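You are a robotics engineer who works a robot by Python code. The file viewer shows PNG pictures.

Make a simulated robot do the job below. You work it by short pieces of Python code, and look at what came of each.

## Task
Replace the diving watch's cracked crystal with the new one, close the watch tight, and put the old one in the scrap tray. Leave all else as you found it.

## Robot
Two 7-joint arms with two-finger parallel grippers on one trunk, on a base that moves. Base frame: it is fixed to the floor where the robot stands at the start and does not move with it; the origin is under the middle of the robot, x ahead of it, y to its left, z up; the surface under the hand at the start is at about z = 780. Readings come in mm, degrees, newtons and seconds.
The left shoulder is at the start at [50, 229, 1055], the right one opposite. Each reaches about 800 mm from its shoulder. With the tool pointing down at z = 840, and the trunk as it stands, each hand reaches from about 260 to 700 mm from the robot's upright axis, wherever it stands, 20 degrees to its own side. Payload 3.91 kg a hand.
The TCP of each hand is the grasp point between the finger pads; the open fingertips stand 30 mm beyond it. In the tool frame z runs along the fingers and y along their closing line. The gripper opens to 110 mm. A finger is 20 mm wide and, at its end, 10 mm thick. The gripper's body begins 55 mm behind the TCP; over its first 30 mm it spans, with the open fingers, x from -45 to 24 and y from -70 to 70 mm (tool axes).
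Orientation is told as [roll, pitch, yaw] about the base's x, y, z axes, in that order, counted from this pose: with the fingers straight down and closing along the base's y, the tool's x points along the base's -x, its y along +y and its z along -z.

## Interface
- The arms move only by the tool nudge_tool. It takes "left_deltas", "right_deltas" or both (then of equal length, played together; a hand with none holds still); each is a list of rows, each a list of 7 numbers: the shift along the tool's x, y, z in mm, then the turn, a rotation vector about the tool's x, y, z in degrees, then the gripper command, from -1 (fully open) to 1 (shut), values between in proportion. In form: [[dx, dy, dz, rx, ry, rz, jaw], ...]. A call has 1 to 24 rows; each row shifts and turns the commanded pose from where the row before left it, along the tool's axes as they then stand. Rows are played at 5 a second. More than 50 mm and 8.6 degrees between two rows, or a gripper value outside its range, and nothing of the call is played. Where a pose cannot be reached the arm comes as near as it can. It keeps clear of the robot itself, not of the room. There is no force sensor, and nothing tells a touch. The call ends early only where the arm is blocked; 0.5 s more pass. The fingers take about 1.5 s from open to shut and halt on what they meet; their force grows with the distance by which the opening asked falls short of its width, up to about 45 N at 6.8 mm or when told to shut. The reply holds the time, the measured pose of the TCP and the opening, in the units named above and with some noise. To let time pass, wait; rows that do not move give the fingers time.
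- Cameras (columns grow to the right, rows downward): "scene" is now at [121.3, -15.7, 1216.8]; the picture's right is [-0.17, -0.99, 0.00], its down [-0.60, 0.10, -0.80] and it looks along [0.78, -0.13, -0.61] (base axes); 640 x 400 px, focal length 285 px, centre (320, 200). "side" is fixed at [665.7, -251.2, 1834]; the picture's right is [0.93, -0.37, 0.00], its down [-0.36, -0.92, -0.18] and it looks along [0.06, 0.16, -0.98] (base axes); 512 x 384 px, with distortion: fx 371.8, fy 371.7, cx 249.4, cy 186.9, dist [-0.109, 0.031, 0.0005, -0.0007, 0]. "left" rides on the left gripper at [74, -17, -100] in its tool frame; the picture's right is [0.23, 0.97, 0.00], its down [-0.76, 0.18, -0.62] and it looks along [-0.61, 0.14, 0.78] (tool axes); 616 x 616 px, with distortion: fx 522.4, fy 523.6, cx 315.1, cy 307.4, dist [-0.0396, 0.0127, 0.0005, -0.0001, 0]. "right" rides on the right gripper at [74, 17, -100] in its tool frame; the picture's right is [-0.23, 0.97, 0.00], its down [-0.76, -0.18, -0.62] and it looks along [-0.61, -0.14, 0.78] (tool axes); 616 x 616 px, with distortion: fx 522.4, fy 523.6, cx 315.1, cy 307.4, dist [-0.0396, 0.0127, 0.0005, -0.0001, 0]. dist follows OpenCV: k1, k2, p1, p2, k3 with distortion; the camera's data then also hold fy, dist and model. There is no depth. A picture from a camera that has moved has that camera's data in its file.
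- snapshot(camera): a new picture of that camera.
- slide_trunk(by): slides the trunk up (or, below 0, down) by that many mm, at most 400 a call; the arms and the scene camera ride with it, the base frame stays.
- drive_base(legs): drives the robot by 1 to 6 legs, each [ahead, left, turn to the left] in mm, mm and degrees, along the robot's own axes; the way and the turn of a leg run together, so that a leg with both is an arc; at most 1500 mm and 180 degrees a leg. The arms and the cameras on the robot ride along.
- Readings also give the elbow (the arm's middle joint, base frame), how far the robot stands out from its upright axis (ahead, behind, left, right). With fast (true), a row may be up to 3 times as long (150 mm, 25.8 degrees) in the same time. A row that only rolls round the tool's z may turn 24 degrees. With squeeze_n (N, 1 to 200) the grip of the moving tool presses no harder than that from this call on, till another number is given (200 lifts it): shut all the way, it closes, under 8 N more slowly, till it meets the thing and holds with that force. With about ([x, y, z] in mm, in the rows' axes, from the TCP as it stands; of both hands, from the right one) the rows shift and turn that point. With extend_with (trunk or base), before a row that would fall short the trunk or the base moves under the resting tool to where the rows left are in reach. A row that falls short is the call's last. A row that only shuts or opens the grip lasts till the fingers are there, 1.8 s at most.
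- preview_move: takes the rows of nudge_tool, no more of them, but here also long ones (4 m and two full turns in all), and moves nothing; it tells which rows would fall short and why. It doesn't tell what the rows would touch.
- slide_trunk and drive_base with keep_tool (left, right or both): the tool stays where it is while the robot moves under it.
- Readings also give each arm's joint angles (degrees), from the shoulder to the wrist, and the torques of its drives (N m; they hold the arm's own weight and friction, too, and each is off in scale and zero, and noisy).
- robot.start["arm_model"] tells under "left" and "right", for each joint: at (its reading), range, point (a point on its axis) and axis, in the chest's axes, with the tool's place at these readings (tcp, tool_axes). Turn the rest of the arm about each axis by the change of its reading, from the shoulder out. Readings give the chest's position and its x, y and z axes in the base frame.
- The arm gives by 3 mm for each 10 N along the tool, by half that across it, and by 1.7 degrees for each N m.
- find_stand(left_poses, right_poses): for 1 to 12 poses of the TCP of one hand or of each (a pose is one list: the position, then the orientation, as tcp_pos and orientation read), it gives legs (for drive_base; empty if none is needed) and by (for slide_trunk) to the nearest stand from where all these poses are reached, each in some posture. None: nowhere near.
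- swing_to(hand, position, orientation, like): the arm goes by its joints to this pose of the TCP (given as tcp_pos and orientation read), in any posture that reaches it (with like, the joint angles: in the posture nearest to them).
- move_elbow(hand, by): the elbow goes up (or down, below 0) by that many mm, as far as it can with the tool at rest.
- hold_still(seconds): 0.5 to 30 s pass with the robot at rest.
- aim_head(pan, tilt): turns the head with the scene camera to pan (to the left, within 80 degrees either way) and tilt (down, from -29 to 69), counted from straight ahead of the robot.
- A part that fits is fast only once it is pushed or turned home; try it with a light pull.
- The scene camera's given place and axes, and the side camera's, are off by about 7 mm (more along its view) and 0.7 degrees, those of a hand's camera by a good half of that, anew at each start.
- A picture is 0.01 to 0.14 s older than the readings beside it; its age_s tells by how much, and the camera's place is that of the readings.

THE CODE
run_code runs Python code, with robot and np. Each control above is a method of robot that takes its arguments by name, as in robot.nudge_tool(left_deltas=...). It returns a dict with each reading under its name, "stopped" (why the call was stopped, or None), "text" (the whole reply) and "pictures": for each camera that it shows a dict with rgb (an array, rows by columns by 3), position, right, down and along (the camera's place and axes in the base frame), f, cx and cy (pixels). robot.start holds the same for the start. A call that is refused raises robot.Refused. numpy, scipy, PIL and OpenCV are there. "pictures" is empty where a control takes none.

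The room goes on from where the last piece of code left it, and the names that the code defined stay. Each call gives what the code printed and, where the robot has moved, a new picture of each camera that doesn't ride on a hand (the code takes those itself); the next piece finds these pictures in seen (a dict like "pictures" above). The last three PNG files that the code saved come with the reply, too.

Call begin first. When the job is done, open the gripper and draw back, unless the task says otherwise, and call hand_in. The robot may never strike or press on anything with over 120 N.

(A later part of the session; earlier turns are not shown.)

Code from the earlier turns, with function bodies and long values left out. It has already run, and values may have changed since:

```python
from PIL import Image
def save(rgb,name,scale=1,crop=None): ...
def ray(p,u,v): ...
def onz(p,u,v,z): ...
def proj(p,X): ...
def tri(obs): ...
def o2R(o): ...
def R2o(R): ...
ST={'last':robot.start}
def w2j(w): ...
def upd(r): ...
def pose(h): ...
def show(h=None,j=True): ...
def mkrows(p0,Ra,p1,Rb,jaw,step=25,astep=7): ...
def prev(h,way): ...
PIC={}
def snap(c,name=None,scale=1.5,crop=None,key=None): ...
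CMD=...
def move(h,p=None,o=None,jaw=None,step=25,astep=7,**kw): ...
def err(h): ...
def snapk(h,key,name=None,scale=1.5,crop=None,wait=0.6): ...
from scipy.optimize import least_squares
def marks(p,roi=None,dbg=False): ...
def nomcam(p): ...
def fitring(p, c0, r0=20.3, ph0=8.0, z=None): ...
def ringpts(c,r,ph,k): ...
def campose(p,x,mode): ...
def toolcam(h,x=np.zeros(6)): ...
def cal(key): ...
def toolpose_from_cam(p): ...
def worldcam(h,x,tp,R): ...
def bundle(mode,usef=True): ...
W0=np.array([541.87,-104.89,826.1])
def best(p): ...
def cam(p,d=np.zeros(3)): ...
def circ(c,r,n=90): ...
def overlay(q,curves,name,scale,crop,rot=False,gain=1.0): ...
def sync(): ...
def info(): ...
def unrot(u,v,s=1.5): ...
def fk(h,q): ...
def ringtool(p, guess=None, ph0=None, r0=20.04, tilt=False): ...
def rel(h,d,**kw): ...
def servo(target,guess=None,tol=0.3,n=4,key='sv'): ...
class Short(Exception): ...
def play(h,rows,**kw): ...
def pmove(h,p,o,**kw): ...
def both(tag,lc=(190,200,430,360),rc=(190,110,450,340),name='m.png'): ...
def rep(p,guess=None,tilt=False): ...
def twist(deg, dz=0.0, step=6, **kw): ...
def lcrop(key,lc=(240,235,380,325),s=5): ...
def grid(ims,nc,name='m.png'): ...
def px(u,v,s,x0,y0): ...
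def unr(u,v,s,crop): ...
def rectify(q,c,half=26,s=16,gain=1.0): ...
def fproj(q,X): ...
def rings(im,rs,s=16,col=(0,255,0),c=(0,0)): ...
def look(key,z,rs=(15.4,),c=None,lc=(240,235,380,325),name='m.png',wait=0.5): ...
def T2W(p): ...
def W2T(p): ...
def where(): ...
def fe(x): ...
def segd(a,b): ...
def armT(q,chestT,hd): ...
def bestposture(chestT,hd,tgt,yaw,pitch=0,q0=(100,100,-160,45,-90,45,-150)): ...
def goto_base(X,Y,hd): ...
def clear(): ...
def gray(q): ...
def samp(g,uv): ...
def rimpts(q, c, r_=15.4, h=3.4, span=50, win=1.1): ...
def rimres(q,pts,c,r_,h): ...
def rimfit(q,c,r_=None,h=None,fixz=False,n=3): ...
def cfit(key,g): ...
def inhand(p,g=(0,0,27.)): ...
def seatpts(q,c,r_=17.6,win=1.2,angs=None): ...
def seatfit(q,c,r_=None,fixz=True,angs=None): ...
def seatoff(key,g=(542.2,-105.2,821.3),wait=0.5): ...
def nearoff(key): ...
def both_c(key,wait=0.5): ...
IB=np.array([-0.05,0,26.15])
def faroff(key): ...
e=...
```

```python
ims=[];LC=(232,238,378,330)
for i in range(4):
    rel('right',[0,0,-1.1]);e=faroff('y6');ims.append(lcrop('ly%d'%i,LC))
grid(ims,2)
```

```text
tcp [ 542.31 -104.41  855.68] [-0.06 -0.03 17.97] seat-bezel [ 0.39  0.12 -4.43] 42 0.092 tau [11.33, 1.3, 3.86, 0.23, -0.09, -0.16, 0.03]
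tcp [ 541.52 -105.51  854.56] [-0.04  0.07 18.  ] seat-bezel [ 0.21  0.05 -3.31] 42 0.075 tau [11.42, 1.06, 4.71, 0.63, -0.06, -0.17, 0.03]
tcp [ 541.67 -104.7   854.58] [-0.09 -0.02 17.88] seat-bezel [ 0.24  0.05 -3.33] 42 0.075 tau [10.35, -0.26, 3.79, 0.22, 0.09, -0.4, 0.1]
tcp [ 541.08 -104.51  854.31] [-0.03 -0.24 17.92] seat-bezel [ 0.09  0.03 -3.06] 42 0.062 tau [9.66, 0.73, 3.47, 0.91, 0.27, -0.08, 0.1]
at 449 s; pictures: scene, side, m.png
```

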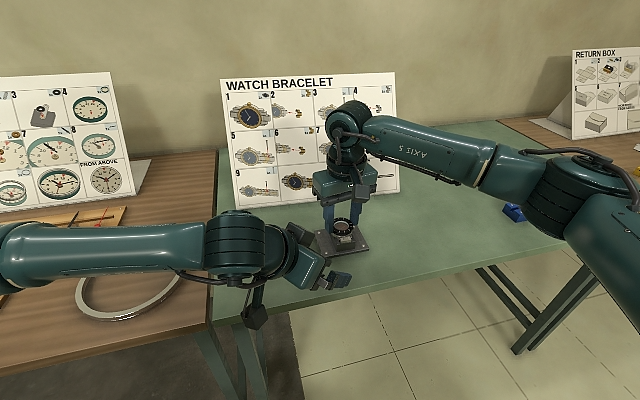

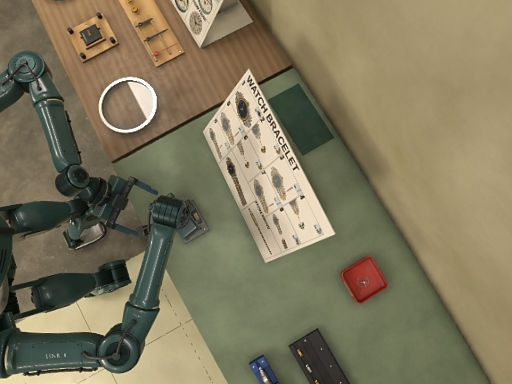

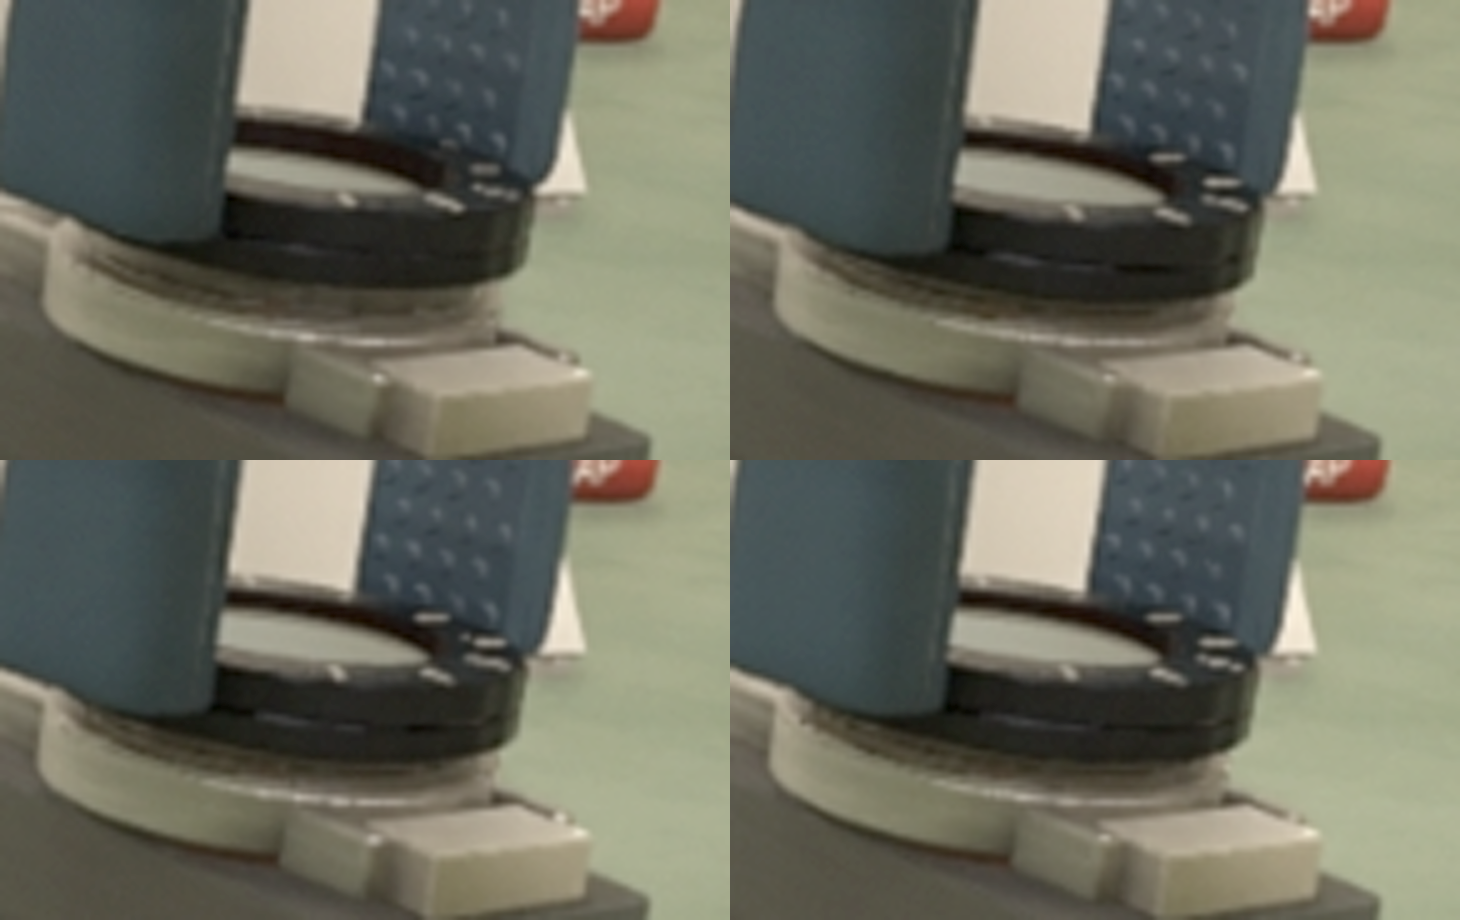

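```python
ims=[];ON=0
def screw(d,dzr=0.75,step=6):
    global ON
    twist(-d,dz=-d/360*dzr,step=step);ON+=d;t7=ST['last']['right_joint torques'][6]
    p=snapk('right','on%d'%ON);print(ON,'t7 %.2f'%t7,end=' ');f=rep(p);print('     tau',ST['last']['right_joint torques'],'ph-yaw %.2f'%((f['ph']-R2o(best(p)[1])[2]+15)%30-15))
    ims.append(lcrop('lon%d'%ON,LC));return f
for d in (40,60,90,90): screw(d)
grid(ims,2)
```

```text
40 t7 0.19 yaw -22.0 w 46.4 tau7 0.04 q7 -104.9 t [-0.24 -0.1  26.55] c [ 541.22 -104.62  827.39] ph -2.35 n 12 rms 0.26 []
     tau [10.07, 0.13, 3.57, 0.4, -0.01, -0.39, 0.04] ph-yaw -10.36
100 t7 0.10 yaw -82.1 w 46.4 tau7 0.17 q7 -45.0 t [ 0.02 -0.04 26.  ] c [ 541.16 -105.05  827.85] ph -2.52 n 12 rms 0.10 []
     tau [9.76, 0.11, 3.85, 0.61, 0.01, -0.3, 0.17] ph-yaw -10.37
190 t7 0.01 yaw -172.1 w 46.4 tau7 0.15 q7 44.2 t [-0.39 -0.08 26.66] c [ 540.74 -104.69  828.14] ph -2.52 n 12 rms 0.55 []
     tau [10.03, 0.73, 3.65, 0.51, -0.13, -0.25, 0.15] ph-yaw -10.39
280 t7 0.15 yaw 97.8 w 46.4 tau7 0.08 q7 133.3 t [-0.02  0.05 26.07] c [ 542.2  -105.25  827.07] ph -2.50 n 10 rms 0.15 []
     tau [9.97, 0.51, 3.08, 1.56, 0.03, -0.13, 0.08] ph-yaw -10.34
at 463 s; pictures: scene, side, m.png
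```

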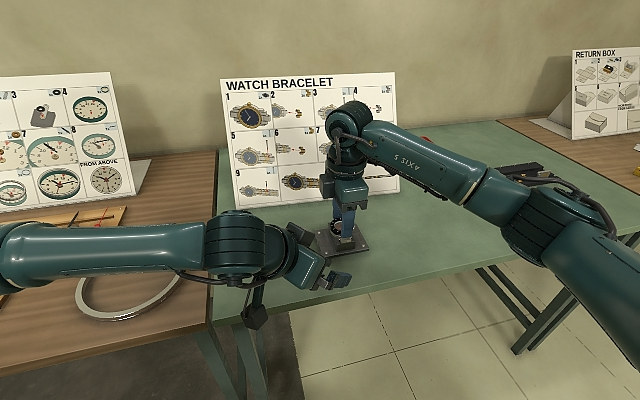

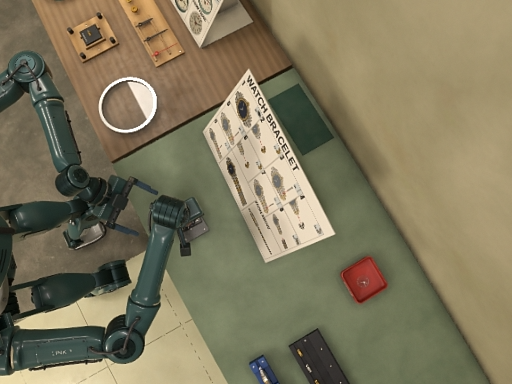

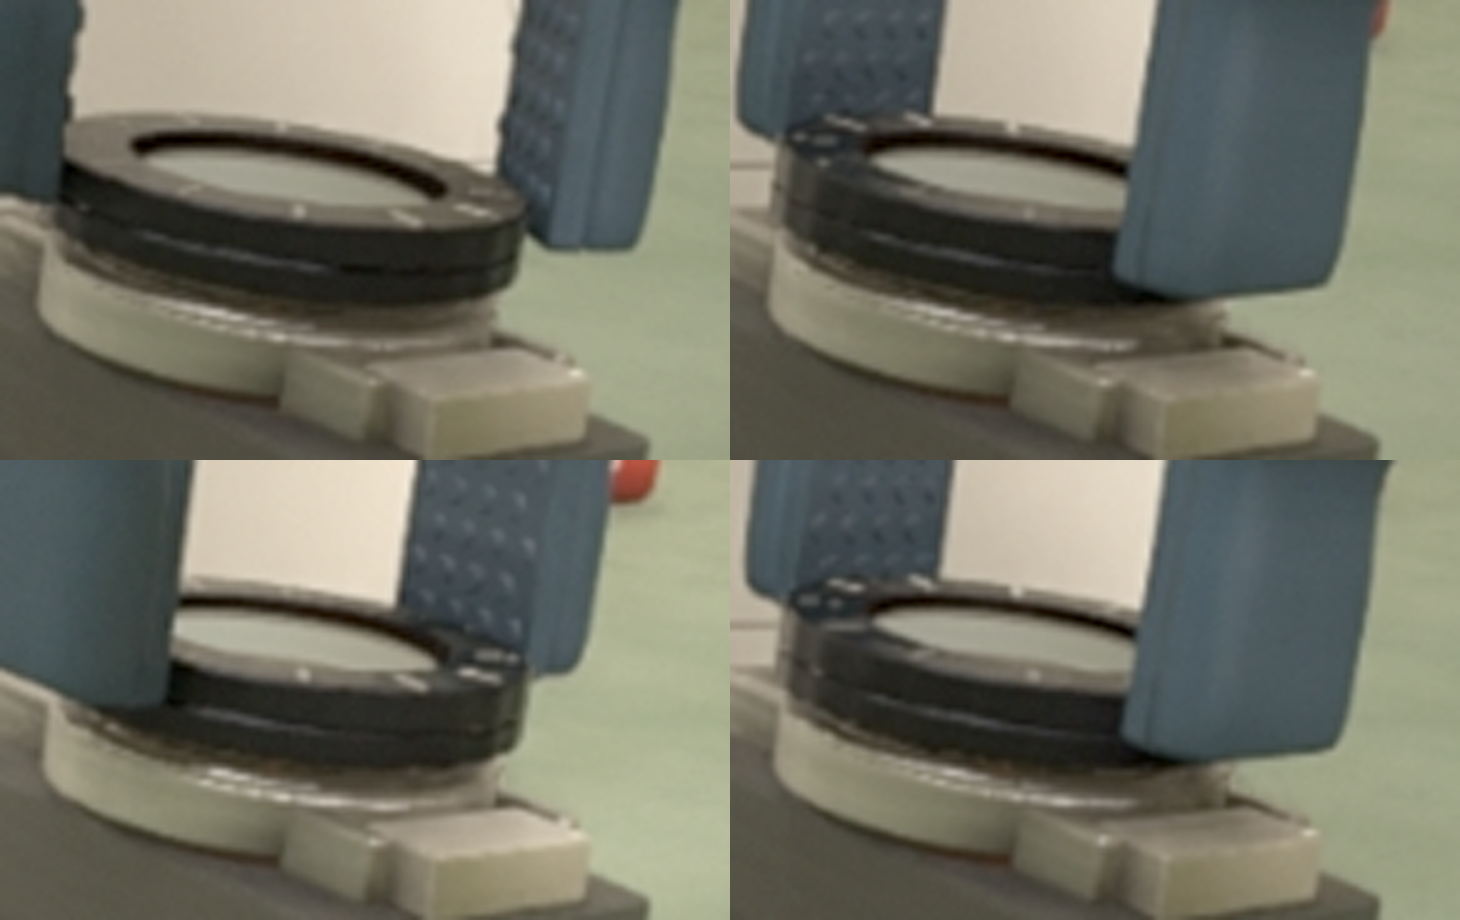

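```python
def regrip(back,press=1.0):
    rel('right',[0,0,1.6])
    play('right',[[0,0,0,0,0,0,w2j(58)]]);upd(robot.hold_still(seconds=0.5))
    rel('right',[0,0,3.5]);twist(back,step=18)
    p=snapk('right','sv');f=ringtool(p);assert f['n']>=7
    rel('right',f['off']-[0,0,-25.7],step=2)
    for i in range(4):
        p=snapk('right','sv');f=ringtool(p);e=f['off']-[0,0,-25.7];print('  off',f['off'],'c',f['c'],'ph %.2f'%f['ph'],f['n'],'%.2f'%f['rms'])
        if np.abs(e[:2]).max()<0.4 and abs(e[2])<0.6: break
        assert np.abs(e).max()<3
        if i<3: rel('right',e*0.45)
    play('right',[[0,0,0,0,0,0,w2j(51)]]);play('right',[[0,0,0,0,0,0,1]],squeeze_n=30);p=snapk('right','t');rep(p)
    rel('right',[0,0,-press])
show('right');regrip(280);show('right');ims=[]
for d in (100,90,90): screw(d)
grid(ims,2)
```

```text
right t 462.5 [543.3, -105.9, 853.7] [-0.1, 0.1, 97.7] w 46.4 stopped None
   q [73.7, 22.3, -66.7, 77.4, -109.0, 102.6, 133.3] tau [9.97, 0.51, 3.08, 1.56, 0.03, -0.13, 0.08] elb [342.7, -321.8, 986.9]
  off [ -0.59  -0.44 -25.64] c [ 541.01 -104.73  827.68] ph -2.40 12 0.16
  off [ -0.64  -0.37 -25.68] c [ 540.97 -104.71  827.7 ] ph -2.40 12 0.15
  off [  0.48   0.58 -25.65] c [ 541.44 -105.48  827.88] ph -2.44 12 0.19
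  off [  0.48   0.44 -25.71] c [ 541.44 -105.45  827.82] ph -2.44 12 0.18
yaw 17.8 w 46.5 tau7 0.03 q7 -144.4 t [-0.66  0.01 25.82] c [ 541.58 -105.64  827.77] ph -2.22 n 10 rms 0.19 []
right t 475.4 [540.3, -106.0, 854.0] [0.1, -0.2, 17.9] w 46.5 stopped None
   q [83.3, 25.0, -82.5, 77.7, -96.8, 93.1, -144.4] tau [10.75, 0.92, 3.79, -0.11, -0.15, -0.31, 0.08] elb [344.6, -334.0, 1029.4]
380 t7 0.06 yaw -82.0 w 46.5 tau7 0.07 q7 -44.9 t [-0.75 -0.06 25.85] c [ 541.06 -105.22  827.27] ph -12.03 n 12 rms 0.12 []
     tau [10.25, 2.58, 2.94, 0.77, -0.18, 0.27, 0.07] ph-yaw 9.98
470 t7 0.17 yaw -172.0 w 46.5 tau7 0.15 q7 44.6 t [-1.05 -0.08 26.29] c [ 540.45 -105.75  826.81] ph -12.03 n 12 rms 0.30 []
     tau [10.42, 1.75, 3.33, 1.11, 0.18, 0.53, 0.15] ph-yaw 10.00
560 t7 0.11 yaw 97.8 w 46.5 tau7 0.12 q7 133.5 t [-0.94 -0.05 26.18] c [ 541.73 -105.02  827.19] ph -12.10 n 11 rms 0.15 []
     tau [9.45, -0.14, 3.16, 1.41, 0.31, 0.05, 0.12] ph-yaw 10.09
at 488 s; pictures: scene, side, m.png
```

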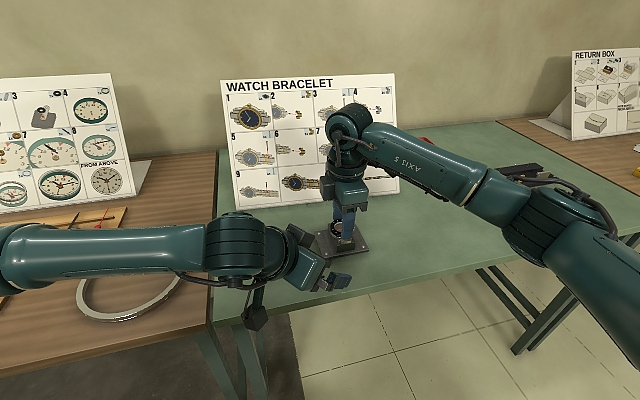

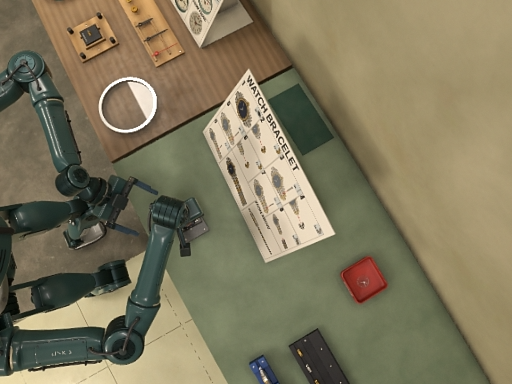

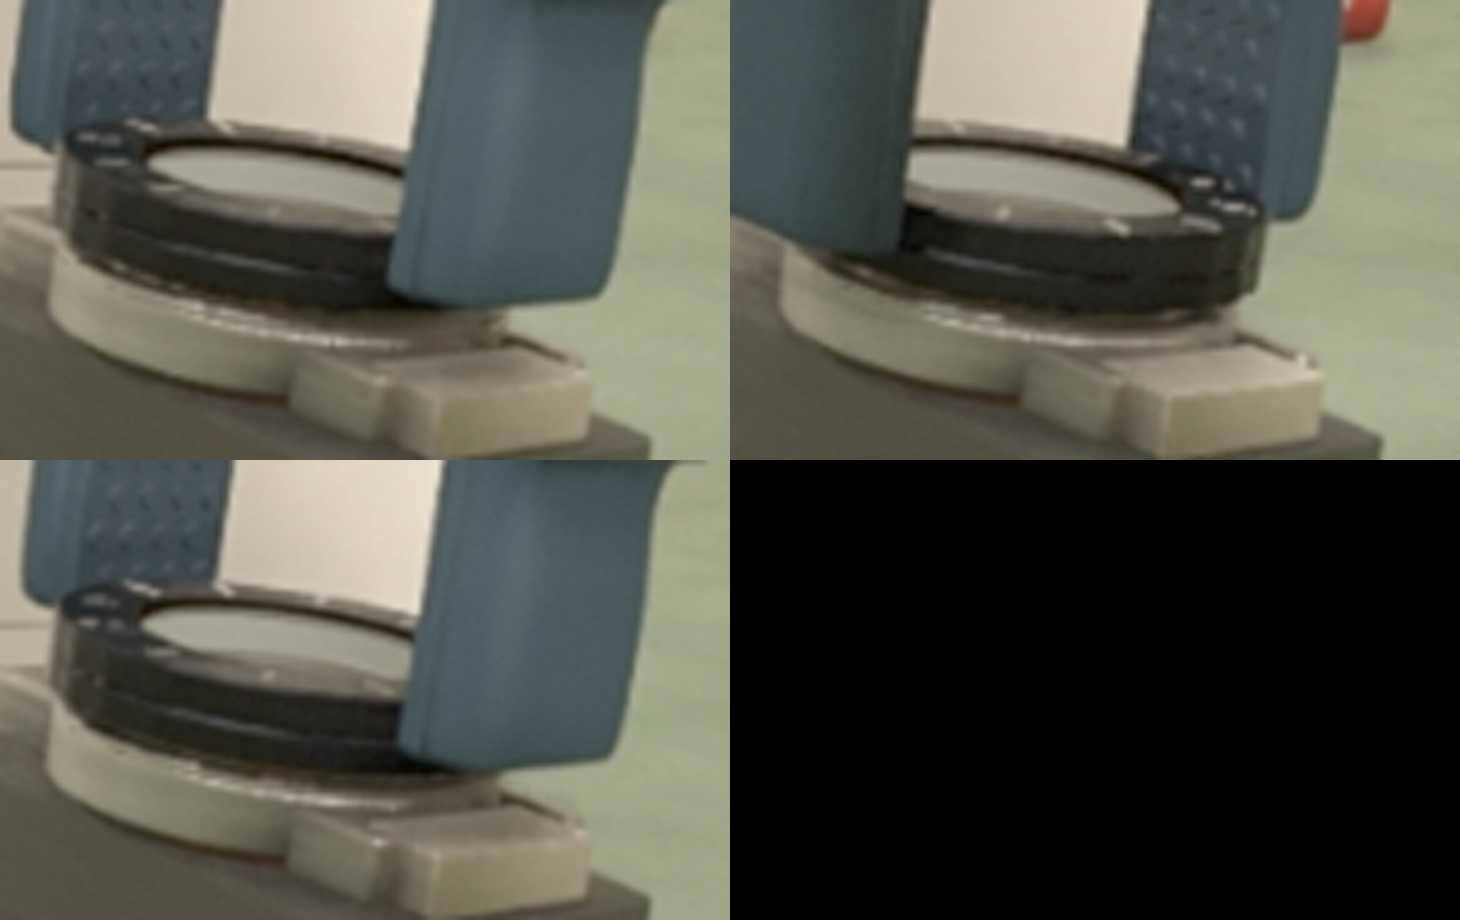

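```python
regrip(280,press=0.6);ims=[]
for d in (100,90,90): screw(d)
grid(ims,2)
```

```text
off [  0.17   0.01 -26.08] c [ 541.5  -104.68  826.62] ph -12.07 12 0.14
yaw 17.8 w 46.6 tau7 0.02 q7 -144.5 t [-0.2  -0.02 26.3 ] c [ 541.57 -104.65  826.46] ph -12.06 n 11 rms 0.19 []
660 t7 0.10 yaw -82.1 w 46.6 tau7 0.14 q7 -45.0 t [-0.14 -0.04 26.05] c [ 542.09 -104.19  826.44] ph 7.99 n 12 rms 0.13 []
     tau [10.4, 1.22, 3.41, 0.3, -0.01, -0.15, 0.14] ph-yaw 0.06
750 t7 0.12 yaw -171.8 w 46.6 tau7 0.05 q7 44.0 t [-0.28 -0.05 26.25] c [ 541.16 -105.47  827.08] ph 8.24 n 12 rms 0.41 []
     tau [11.46, 0.81, 4.2, 0.87, 0.0, -0.25, 0.05] ph-yaw 0.05
840 t7 0.04 yaw 98.2 w 46.4 tau7 0.04 q7 133.1 t [-0.43 -0.05 26.56] c [ 541.57 -104.66  825.68] ph 8.31 n 10 rms 0.29 []
     tau [11.15, 0.52, 4.24, 1.99, -0.06, -0.22, 0.04] ph-yaw 0.11
at 511 s; pictures: scene, side, m.png
```

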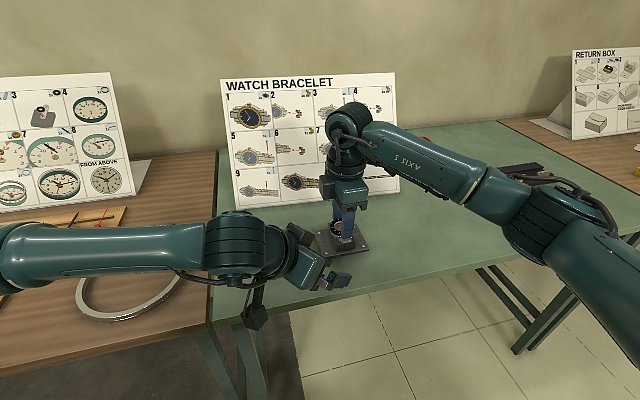

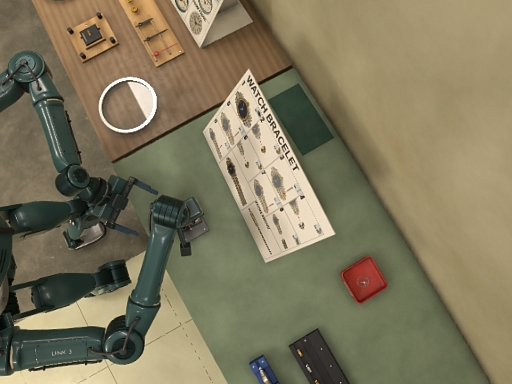

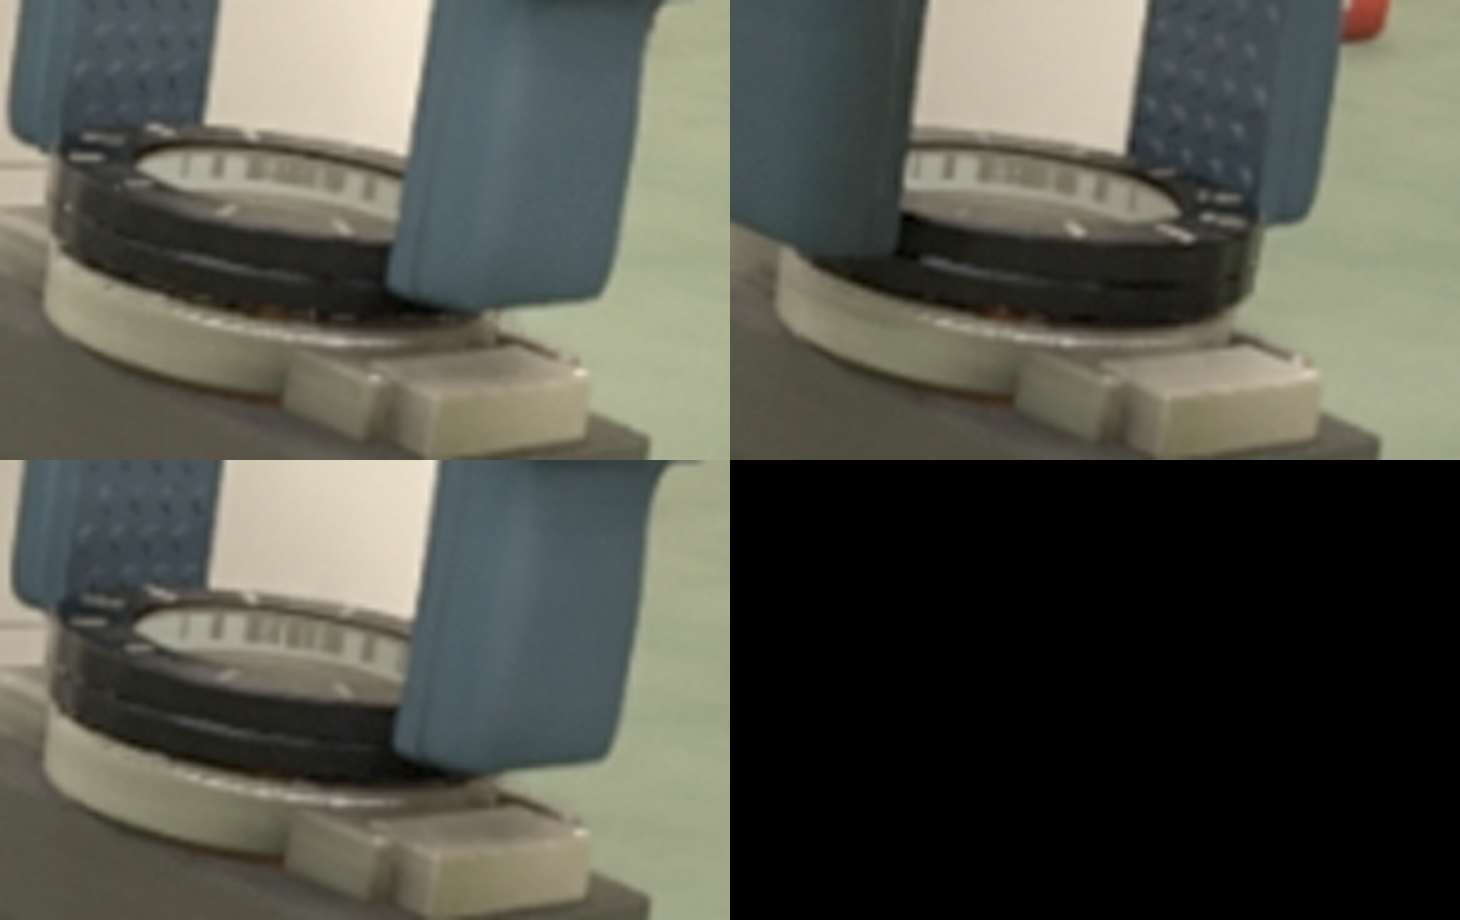

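```python
regrip(275,press=0.8);ims=[]
p=PIC['sv'];f=ringtool(p);q=cam(p);print('crystal',rimfit(q,[f['c'][0],f['c'][1],f['c'][2]-1.6],r_=15.5,h=3.6,fixz=True),'bezel',f['c'])
Image.fromarray(rings(rectify(q,f['c'],gain=1.4),[16])).save('o1.png')
for d in (95,60,30): screw(d)
grid(ims,2)
```

```text
off [  0.19   0.09 -25.36] c [ 541.6  -104.59  826.17] ph 8.16 12 0.12
yaw 13.0 w 46.5 tau7 0.05 q7 -139.7 t [-0.23 -0.01 25.57] c [ 541.7  -104.7   826.06] ph 8.14 n 11 rms 0.16 []
crystal (array([ 542.35, -104.8 ,  824.57,   15.5 ,    3.6 ]), 75, 0.10181483591530949) bezel [ 541.6  -104.59  826.17]
935 t7 0.14 yaw -82.2 w 46.5 tau7 0.06 q7 -45.0 t [-0.03  0.   25.12] c [ 541.67 -104.27  826.25] ph 2.93 n 12 rms 0.07 []
     tau [9.98, 0.57, 3.24, 0.37, -0.03, -0.18, 0.06] ph-yaw -4.89
995 t7 0.11 yaw -142.0 w 46.5 tau7 0.02 q7 14.1 t [-0.28 -0.04 25.49] c [ 541.23 -103.92  825.26] ph 3.13 n 11 rms 0.08 []
     tau [11.03, 1.24, 4.01, 1.0, -0.07, -0.17, 0.02] ph-yaw -4.88
1025 t7 0.11 yaw -172.1 w 46.5 tau7 0.1 q7 44.0 t [-0.34 -0.03 25.6 ] c [ 540.81 -104.39  825.76] ph 3.01 n 12 rms 0.60 []
     tau [10.41, 0.87, 3.89, 1.09, -0.04, -0.21, 0.1] ph-yaw -4.87
at 530 s; pictures: scene, side, o1.png, m.png
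```

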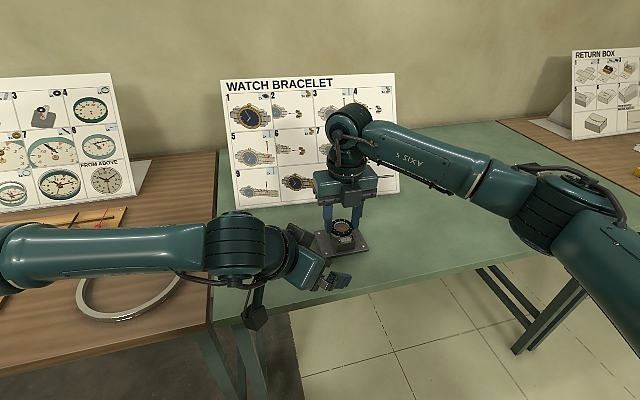

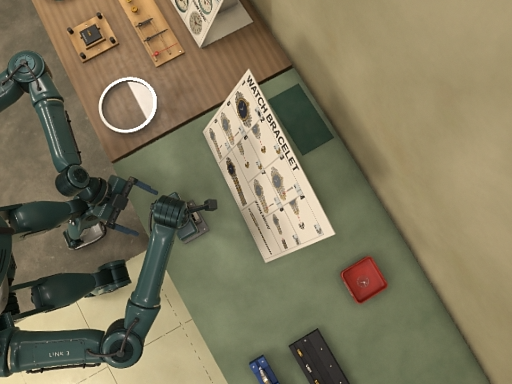

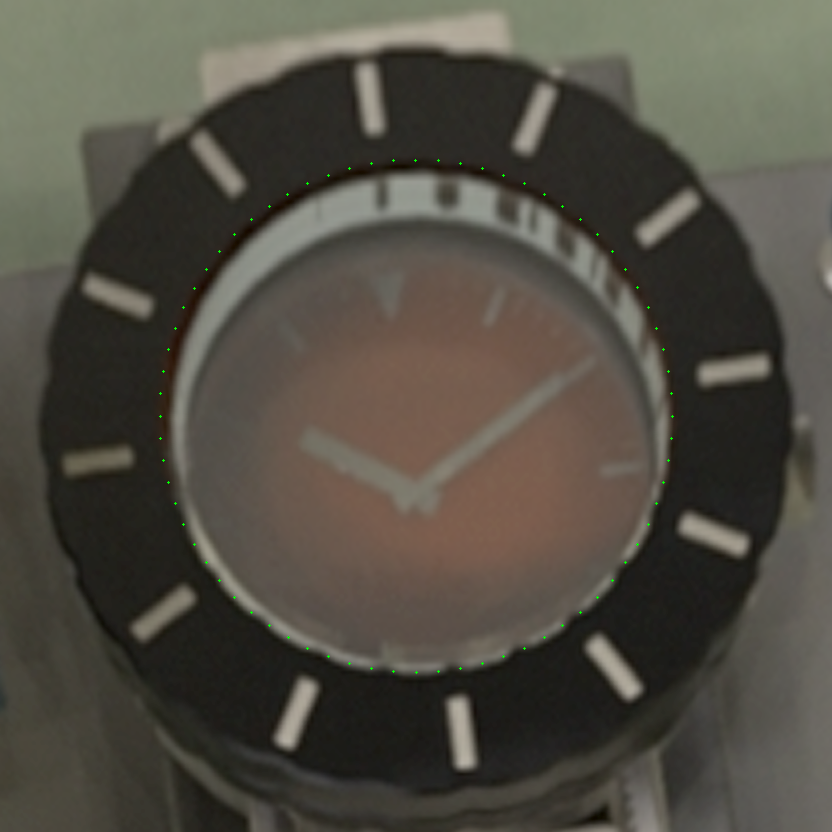

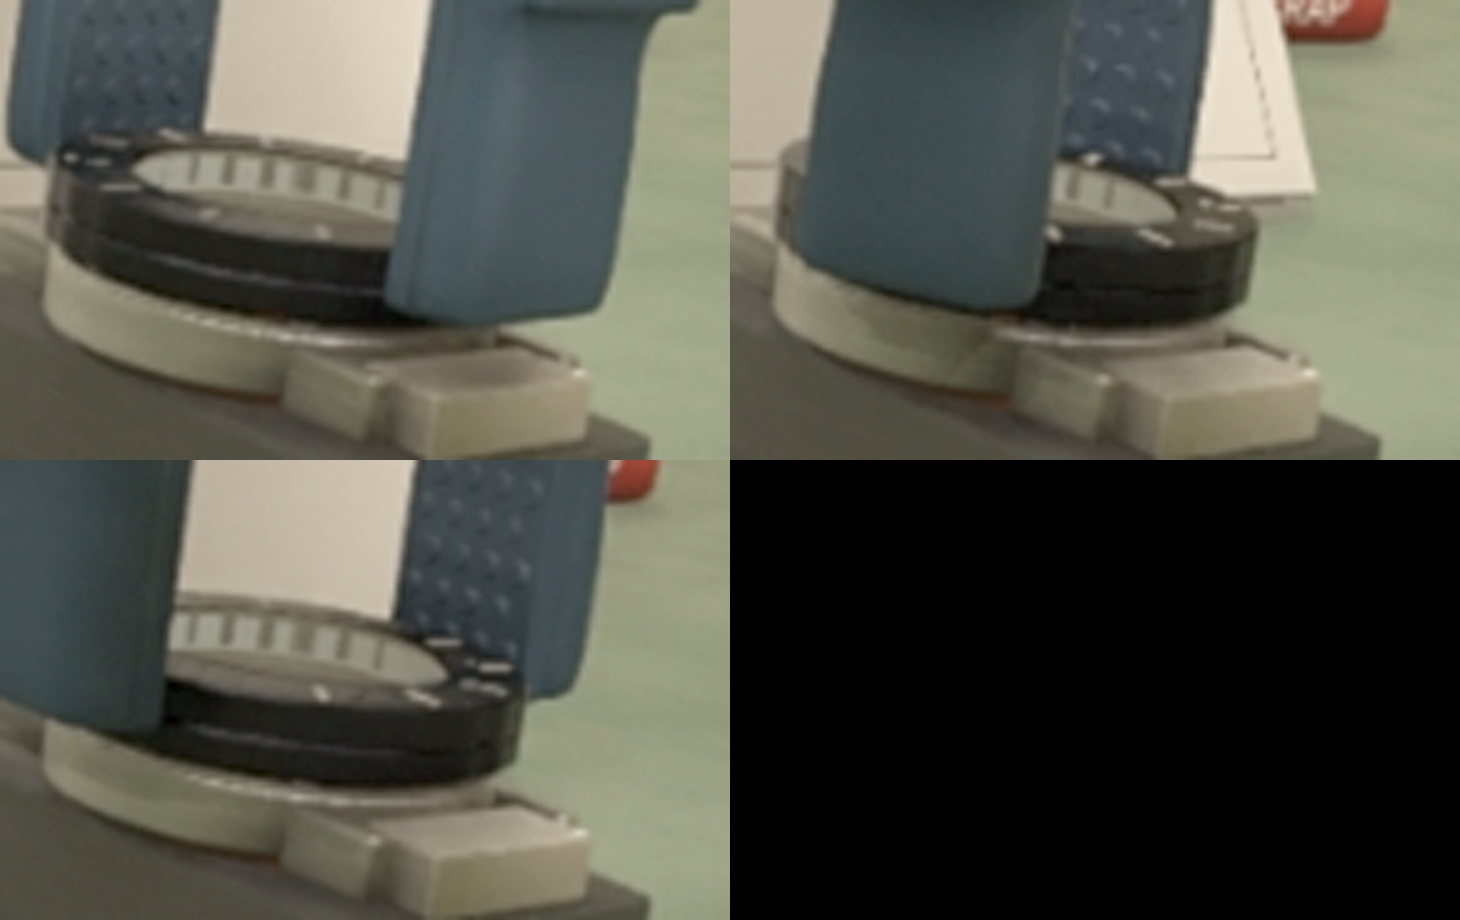

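```python
ims=[]
def t7avg(n=3):
    v=[ST['last']['right_joint torques'][6]]
    for i in range(n-1): upd(robot.hold_still(seconds=0.5));v.append(ST['last']['right_joint torques'][6])
    return np.round(v,2)
for i in range(9):
    f=screw(10,step=4);v=t7avg(2);print('     t7',v,'cmd yaw %.1f'%R2o(CMD['right'][1])[2])
    sl=(f['ph']-R2o(best(PIC['on%d'%ON])[1])[2]+15)%30-15
    if v.mean()>0.33 or abs(sl+4.88)>1: break
grid(ims[-4:],2)
```

```text
1035 t7 0.09 yaw 178.3 w 46.5 tau7 0.07 q7 53.8 t [-0.25 -0.01 25.48] c [ 540.72 -104.98  825.2 ] ph -6.60 n 12 rms 0.58 []
     tau [11.36, 1.1, 3.98, 1.6, 0.0, -0.09, 0.07] ph-yaw -4.89
     t7 [0.07 0.07] cmd yaw 178.0
1045 t7 0.14 yaw 168.3 w 46.5 tau7 0.05 q7 63.6 t [-0.24 -0.01 25.45] c [ 540.83 -105.    825.99] ph 13.36 n 12 rms 0.36 []
     tau [11.15, 0.45, 4.11, 1.23, -0.05, -0.18, 0.05] ph-yaw -4.91
     t7 [0.05 0.06] cmd yaw 168.0
1055 t7 0.12 yaw 158.5 w 46.5 tau7 0.04 q7 73.5 t [-0.36 -0.02 25.64] c [ 540.01 -104.73  825.56] ph 3.55 n 12 rms 0.53 []
     tau [10.92, 0.5, 4.32, 1.31, -0.09, -0.12, 0.04] ph-yaw -4.92
     t7 [0.04 0.08] cmd yaw 158.0
1065 t7 0.16 yaw 148.2 w 46.5 tau7 0.17 q7 83.6 t [-0.36 -0.02 25.63] c [ 541.13 -105.19  824.82] ph -6.70 n 12 rms 0.11 []
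     tau [10.21, 0.85, 3.83, 0.85, -0.13, -0.19, 0.17] ph-yaw -4.89
     t7 [0.17 0.12] cmd yaw 148.0
1075 t7 0.26 yaw 138.2 w 46.5 tau7 0.22 q7 93.5 t [-0.5  -0.03 25.89] c [ 540.47 -104.53  825.45] ph 13.28 n 12 rms 0.18 []
     tau [10.4, -0.57, 3.77, 1.03, 0.07, -0.59, 0.22] ph-yaw -4.90
     t7 [0.22 0.28] cmd yaw 138.0
1085 t7 0.41 yaw 129.0 w 46.5 tau7 0.47 q7 102.6 t [ 0.28  0.02 25.7 ] c [ 541.45 -105.16  825.84] ph 6.17 n 12 rms 0.55 []
     tau [11.59, 1.44, 4.31, 0.09, -0.48, -0.4, 0.47] ph-yaw -2.87
     t7 [0.47 0.4 ] cmd yaw 128.0
at 543 s; pictures: scene, side, m.png
```

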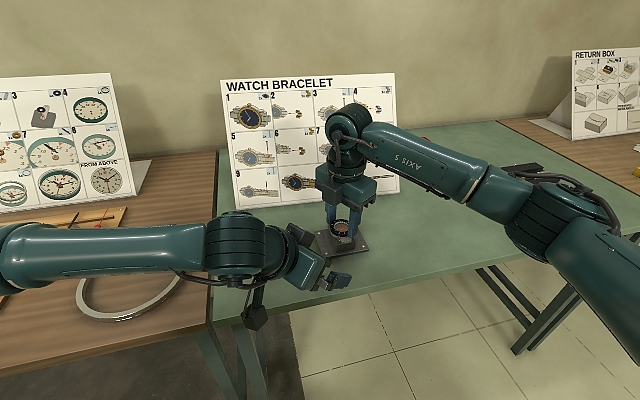

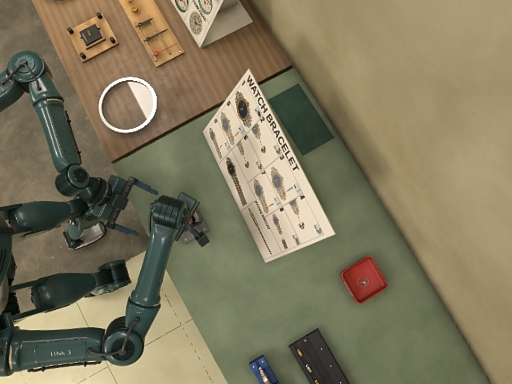

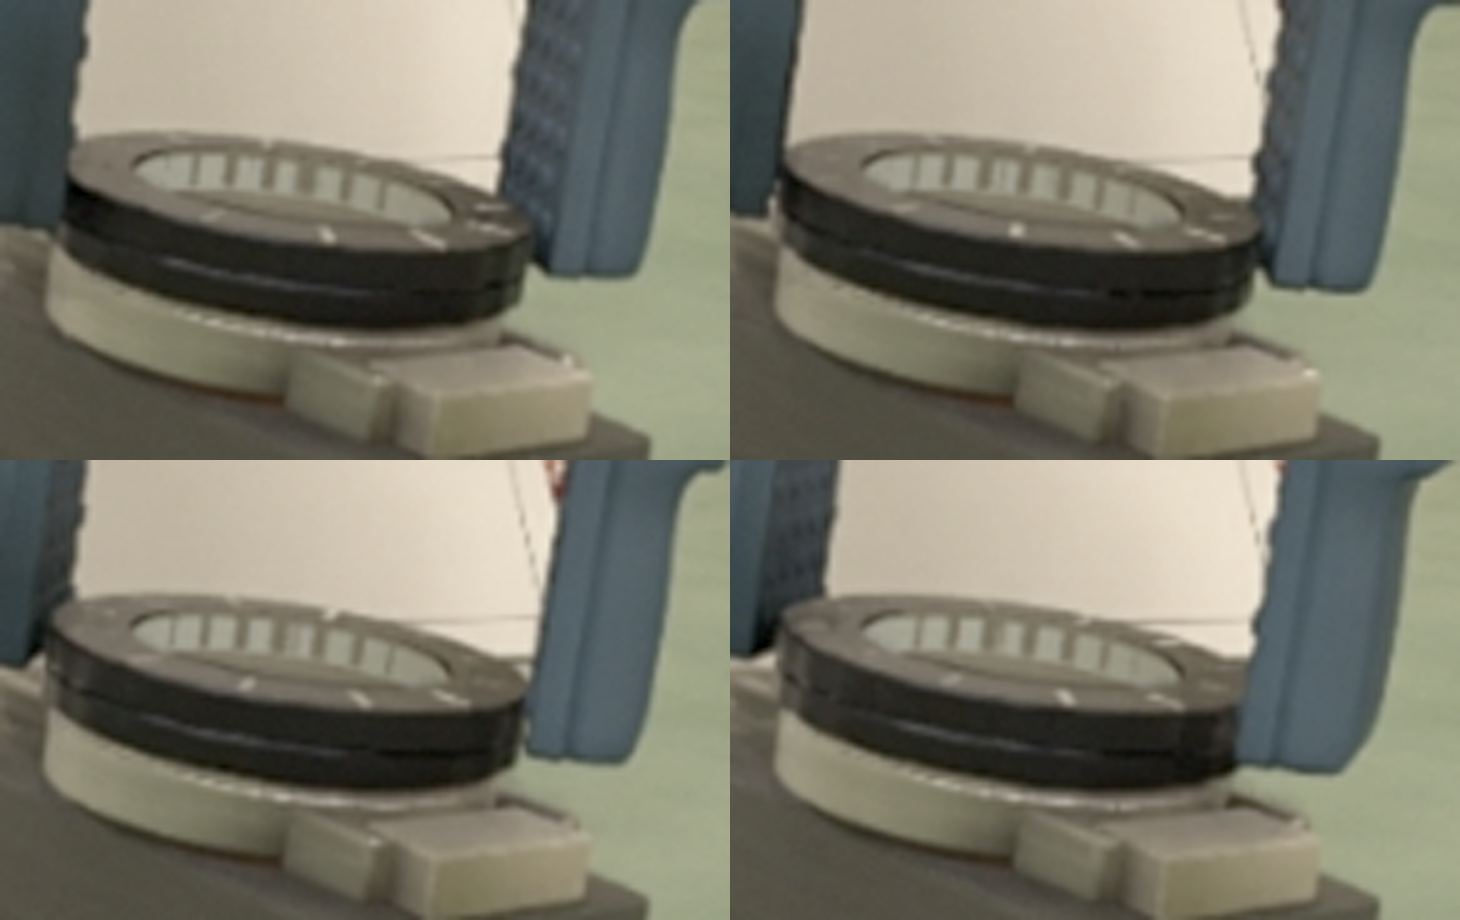

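```python
ims=[]
for i in range(3):
    f=screw(3,step=1.5,dzr=0);print('     t7',t7avg(3),'cmd yaw %.1f'%R2o(CMD['right'][1])[2])
grid(ims,2)
```

```text
1088 t7 0.41 yaw 125.8 w 46.8 tau7 0.4 q7 105.7 t [-0.41 -0.07 25.73] c [ 541.11 -105.13  825.87] ph 6.16 n 10 rms 0.85 []
     tau [11.26, 0.75, 4.81, 1.56, -0.09, -0.29, 0.4] ph-yaw 0.39
     t7 [0.4  0.41 0.37] cmd yaw 125.0
1091 t7 0.32 yaw 122.7 w 46.7 tau7 0.32 q7 108.8 t [-0.07 -0.03 25.63] c [ 541.49 -104.43  825.58] ph 6.29 n 10 rms 0.39 []
     tau [11.02, 1.08, 3.8, 1.35, -0.09, -0.21, 0.32] ph-yaw 3.60
     t7 [0.32 0.3  0.34] cmd yaw 122.0
1094 t7 0.25 yaw 119.5 w 46.3 tau7 0.21 q7 111.9 t [ 0.17  0.01 25.73] c [ 540.84 -104.96  826.54] ph 6.25 n 11 rms 0.56 []
     tau [11.59, -0.14, 3.77, 1.57, -0.04, -0.62, 0.21] ph-yaw 6.75
     t7 [0.21 0.21 0.15] cmd yaw 119.0
at 549 s; pictures: scene, side, m.png
```

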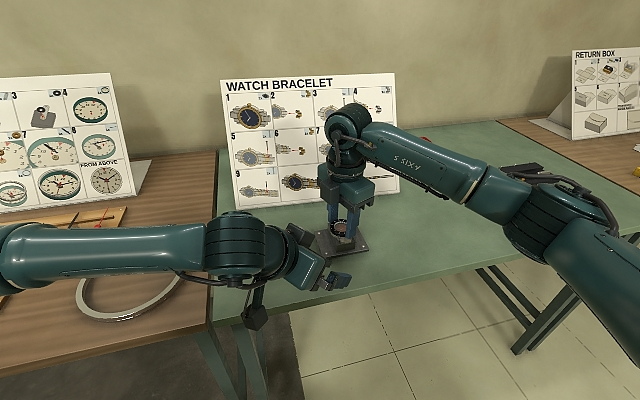

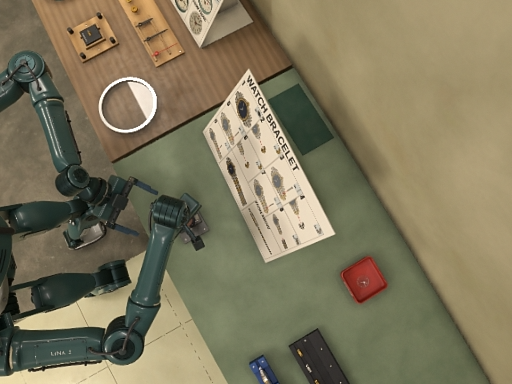

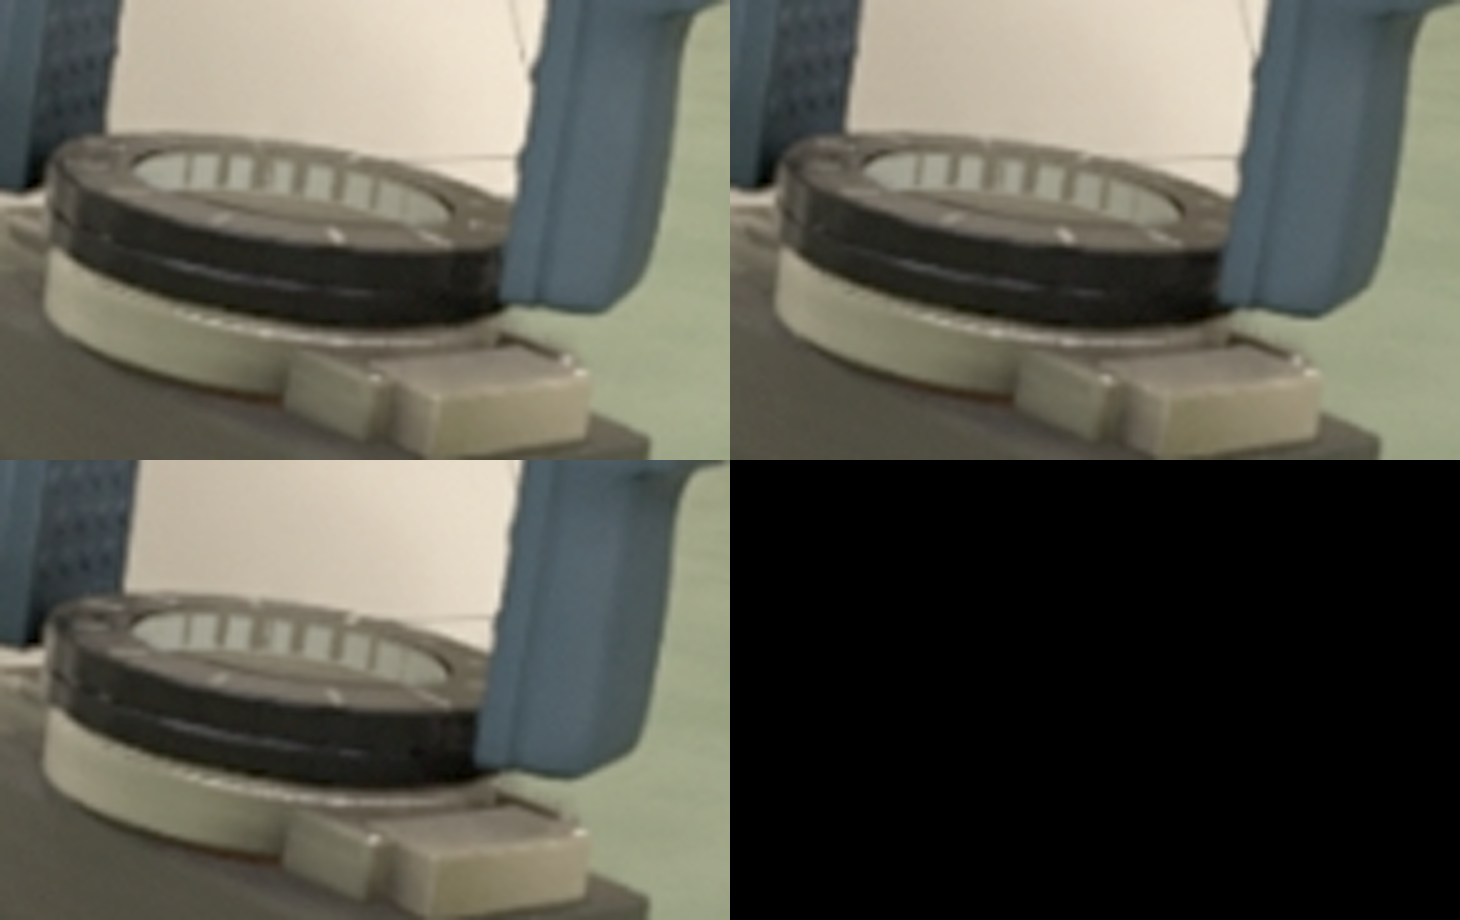

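```python
ims=[]
play('right',[[0,0,0,0,0,0,1]]*4,squeeze_n=45)
for i in range(3):
    f=screw(2,step=1,dzr=0);v=t7avg(2);print('     t7',v,'cmd yaw %.1f'%R2o(CMD['right'][1])[2])
    if v.mean()>0.7: break
grid(ims,2)
```

```text
1096 t7 0.41 yaw 117.8 w 45.9 tau7 0.36 q7 113.8 t [ 0.13 -0.07 26.02] c [ 540.91 -103.82  825.43] ph 6.39 n 11 rms 0.43 []
     tau [10.85, 1.76, 3.84, 0.72, -0.07, -0.18, 0.36] ph-yaw 8.63
     t7 [0.36 0.4 ] cmd yaw 117.0
1098 t7 0.63 yaw 116.0 w 46.1 tau7 0.48 q7 115.5 t [ 0.36 -0.04 25.86] c [ 540.99 -104.12  825.58] ph 6.19 n 12 rms 0.46 []
     tau [11.16, 1.53, 4.0, 0.78, -0.06, -0.12, 0.48] ph-yaw 10.21
     t7 [0.48 0.5 ] cmd yaw 115.0
1100 t7 0.76 yaw 114.2 w 46.3 tau7 0.68 q7 117.2 t [ 0.51 -0.04 25.72] c [ 541.03 -104.19  825.41] ph 6.13 n 12 rms 0.38 []
     tau [10.59, 3.23, 4.01, 0.73, -0.24, 0.35, 0.68] ph-yaw 11.94
     t7 [0.68 0.65] cmd yaw 113.0
at 555 s; pictures: scene, side, m.png
```

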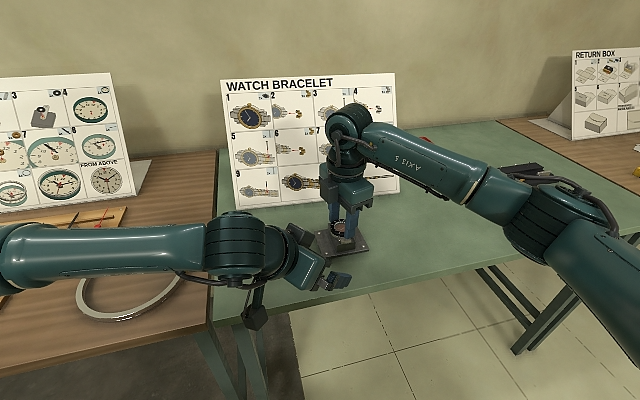

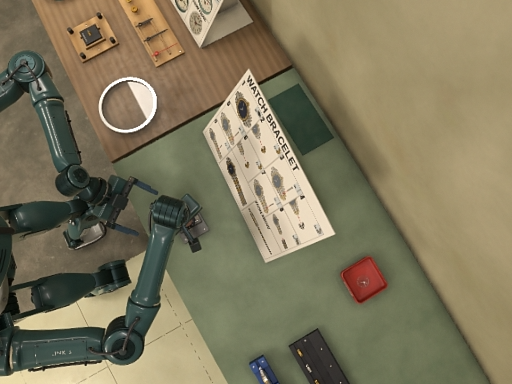

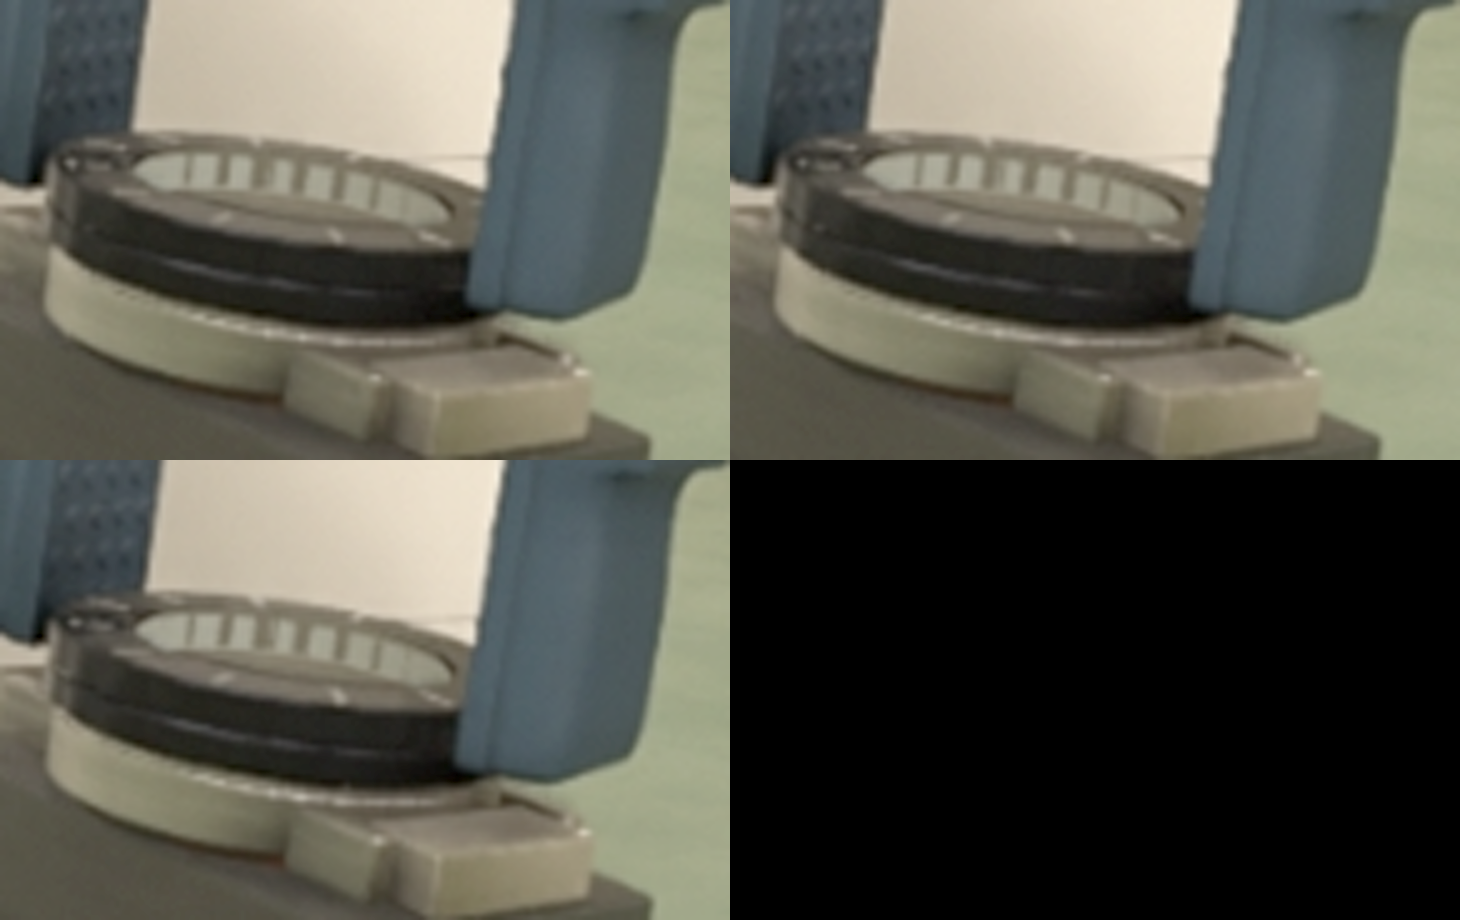

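```python
play('right',[[0,0,0,0,0,0,w2j(62)]]);upd(robot.hold_still(seconds=0.5))
rel('right',[0,0,14],step=4)
pmove('left',[420,40,930],[0,-25,-25]);pmove('left',[420,200,1000],[0,0,0])
play('right',[[0,0,0,0,0,0,-1]])
pmove('right',[538,-105,868],None)
yaw=R2o(CMD['right'][1])[2];twist(360-yaw,step=18)
p=snapk('right','e0');rep(p,tilt=True)
pmove('right',[520,-105,880],[0,-30,0]);pmove('right',[515,-105,850],[0,-47,0]);p=snapk('right','e1')
ims=[]
for k in ('w4','e1'):
    u,v=proj(cam(PIC[k]),W0-[0,0,7])[0].astype(int);ims.append(overlay(cam(PIC[k]),[],None,7,(u-105,v-62,u+105,v+62),True,1.5))
grid(ims,1,'o1.png')
grid([rectify(cam(PIC[k]),ringtool(PIC[k])['c'],half=32,s=13,gain=1.3) for k in ('c2','e0')],2,'o2.png')
```

```text
yaw 0.1 w 109.8 tau7 0.15 q7 -126.2 t [-2.29 -0.71 43.31] c [ 540.98 -105.04  825.54] ph 6.45 n 12 rms 0.09 [ 0.03 -0.05]
at 570 s; pictures: scene, side, o1.png, o2.png
```

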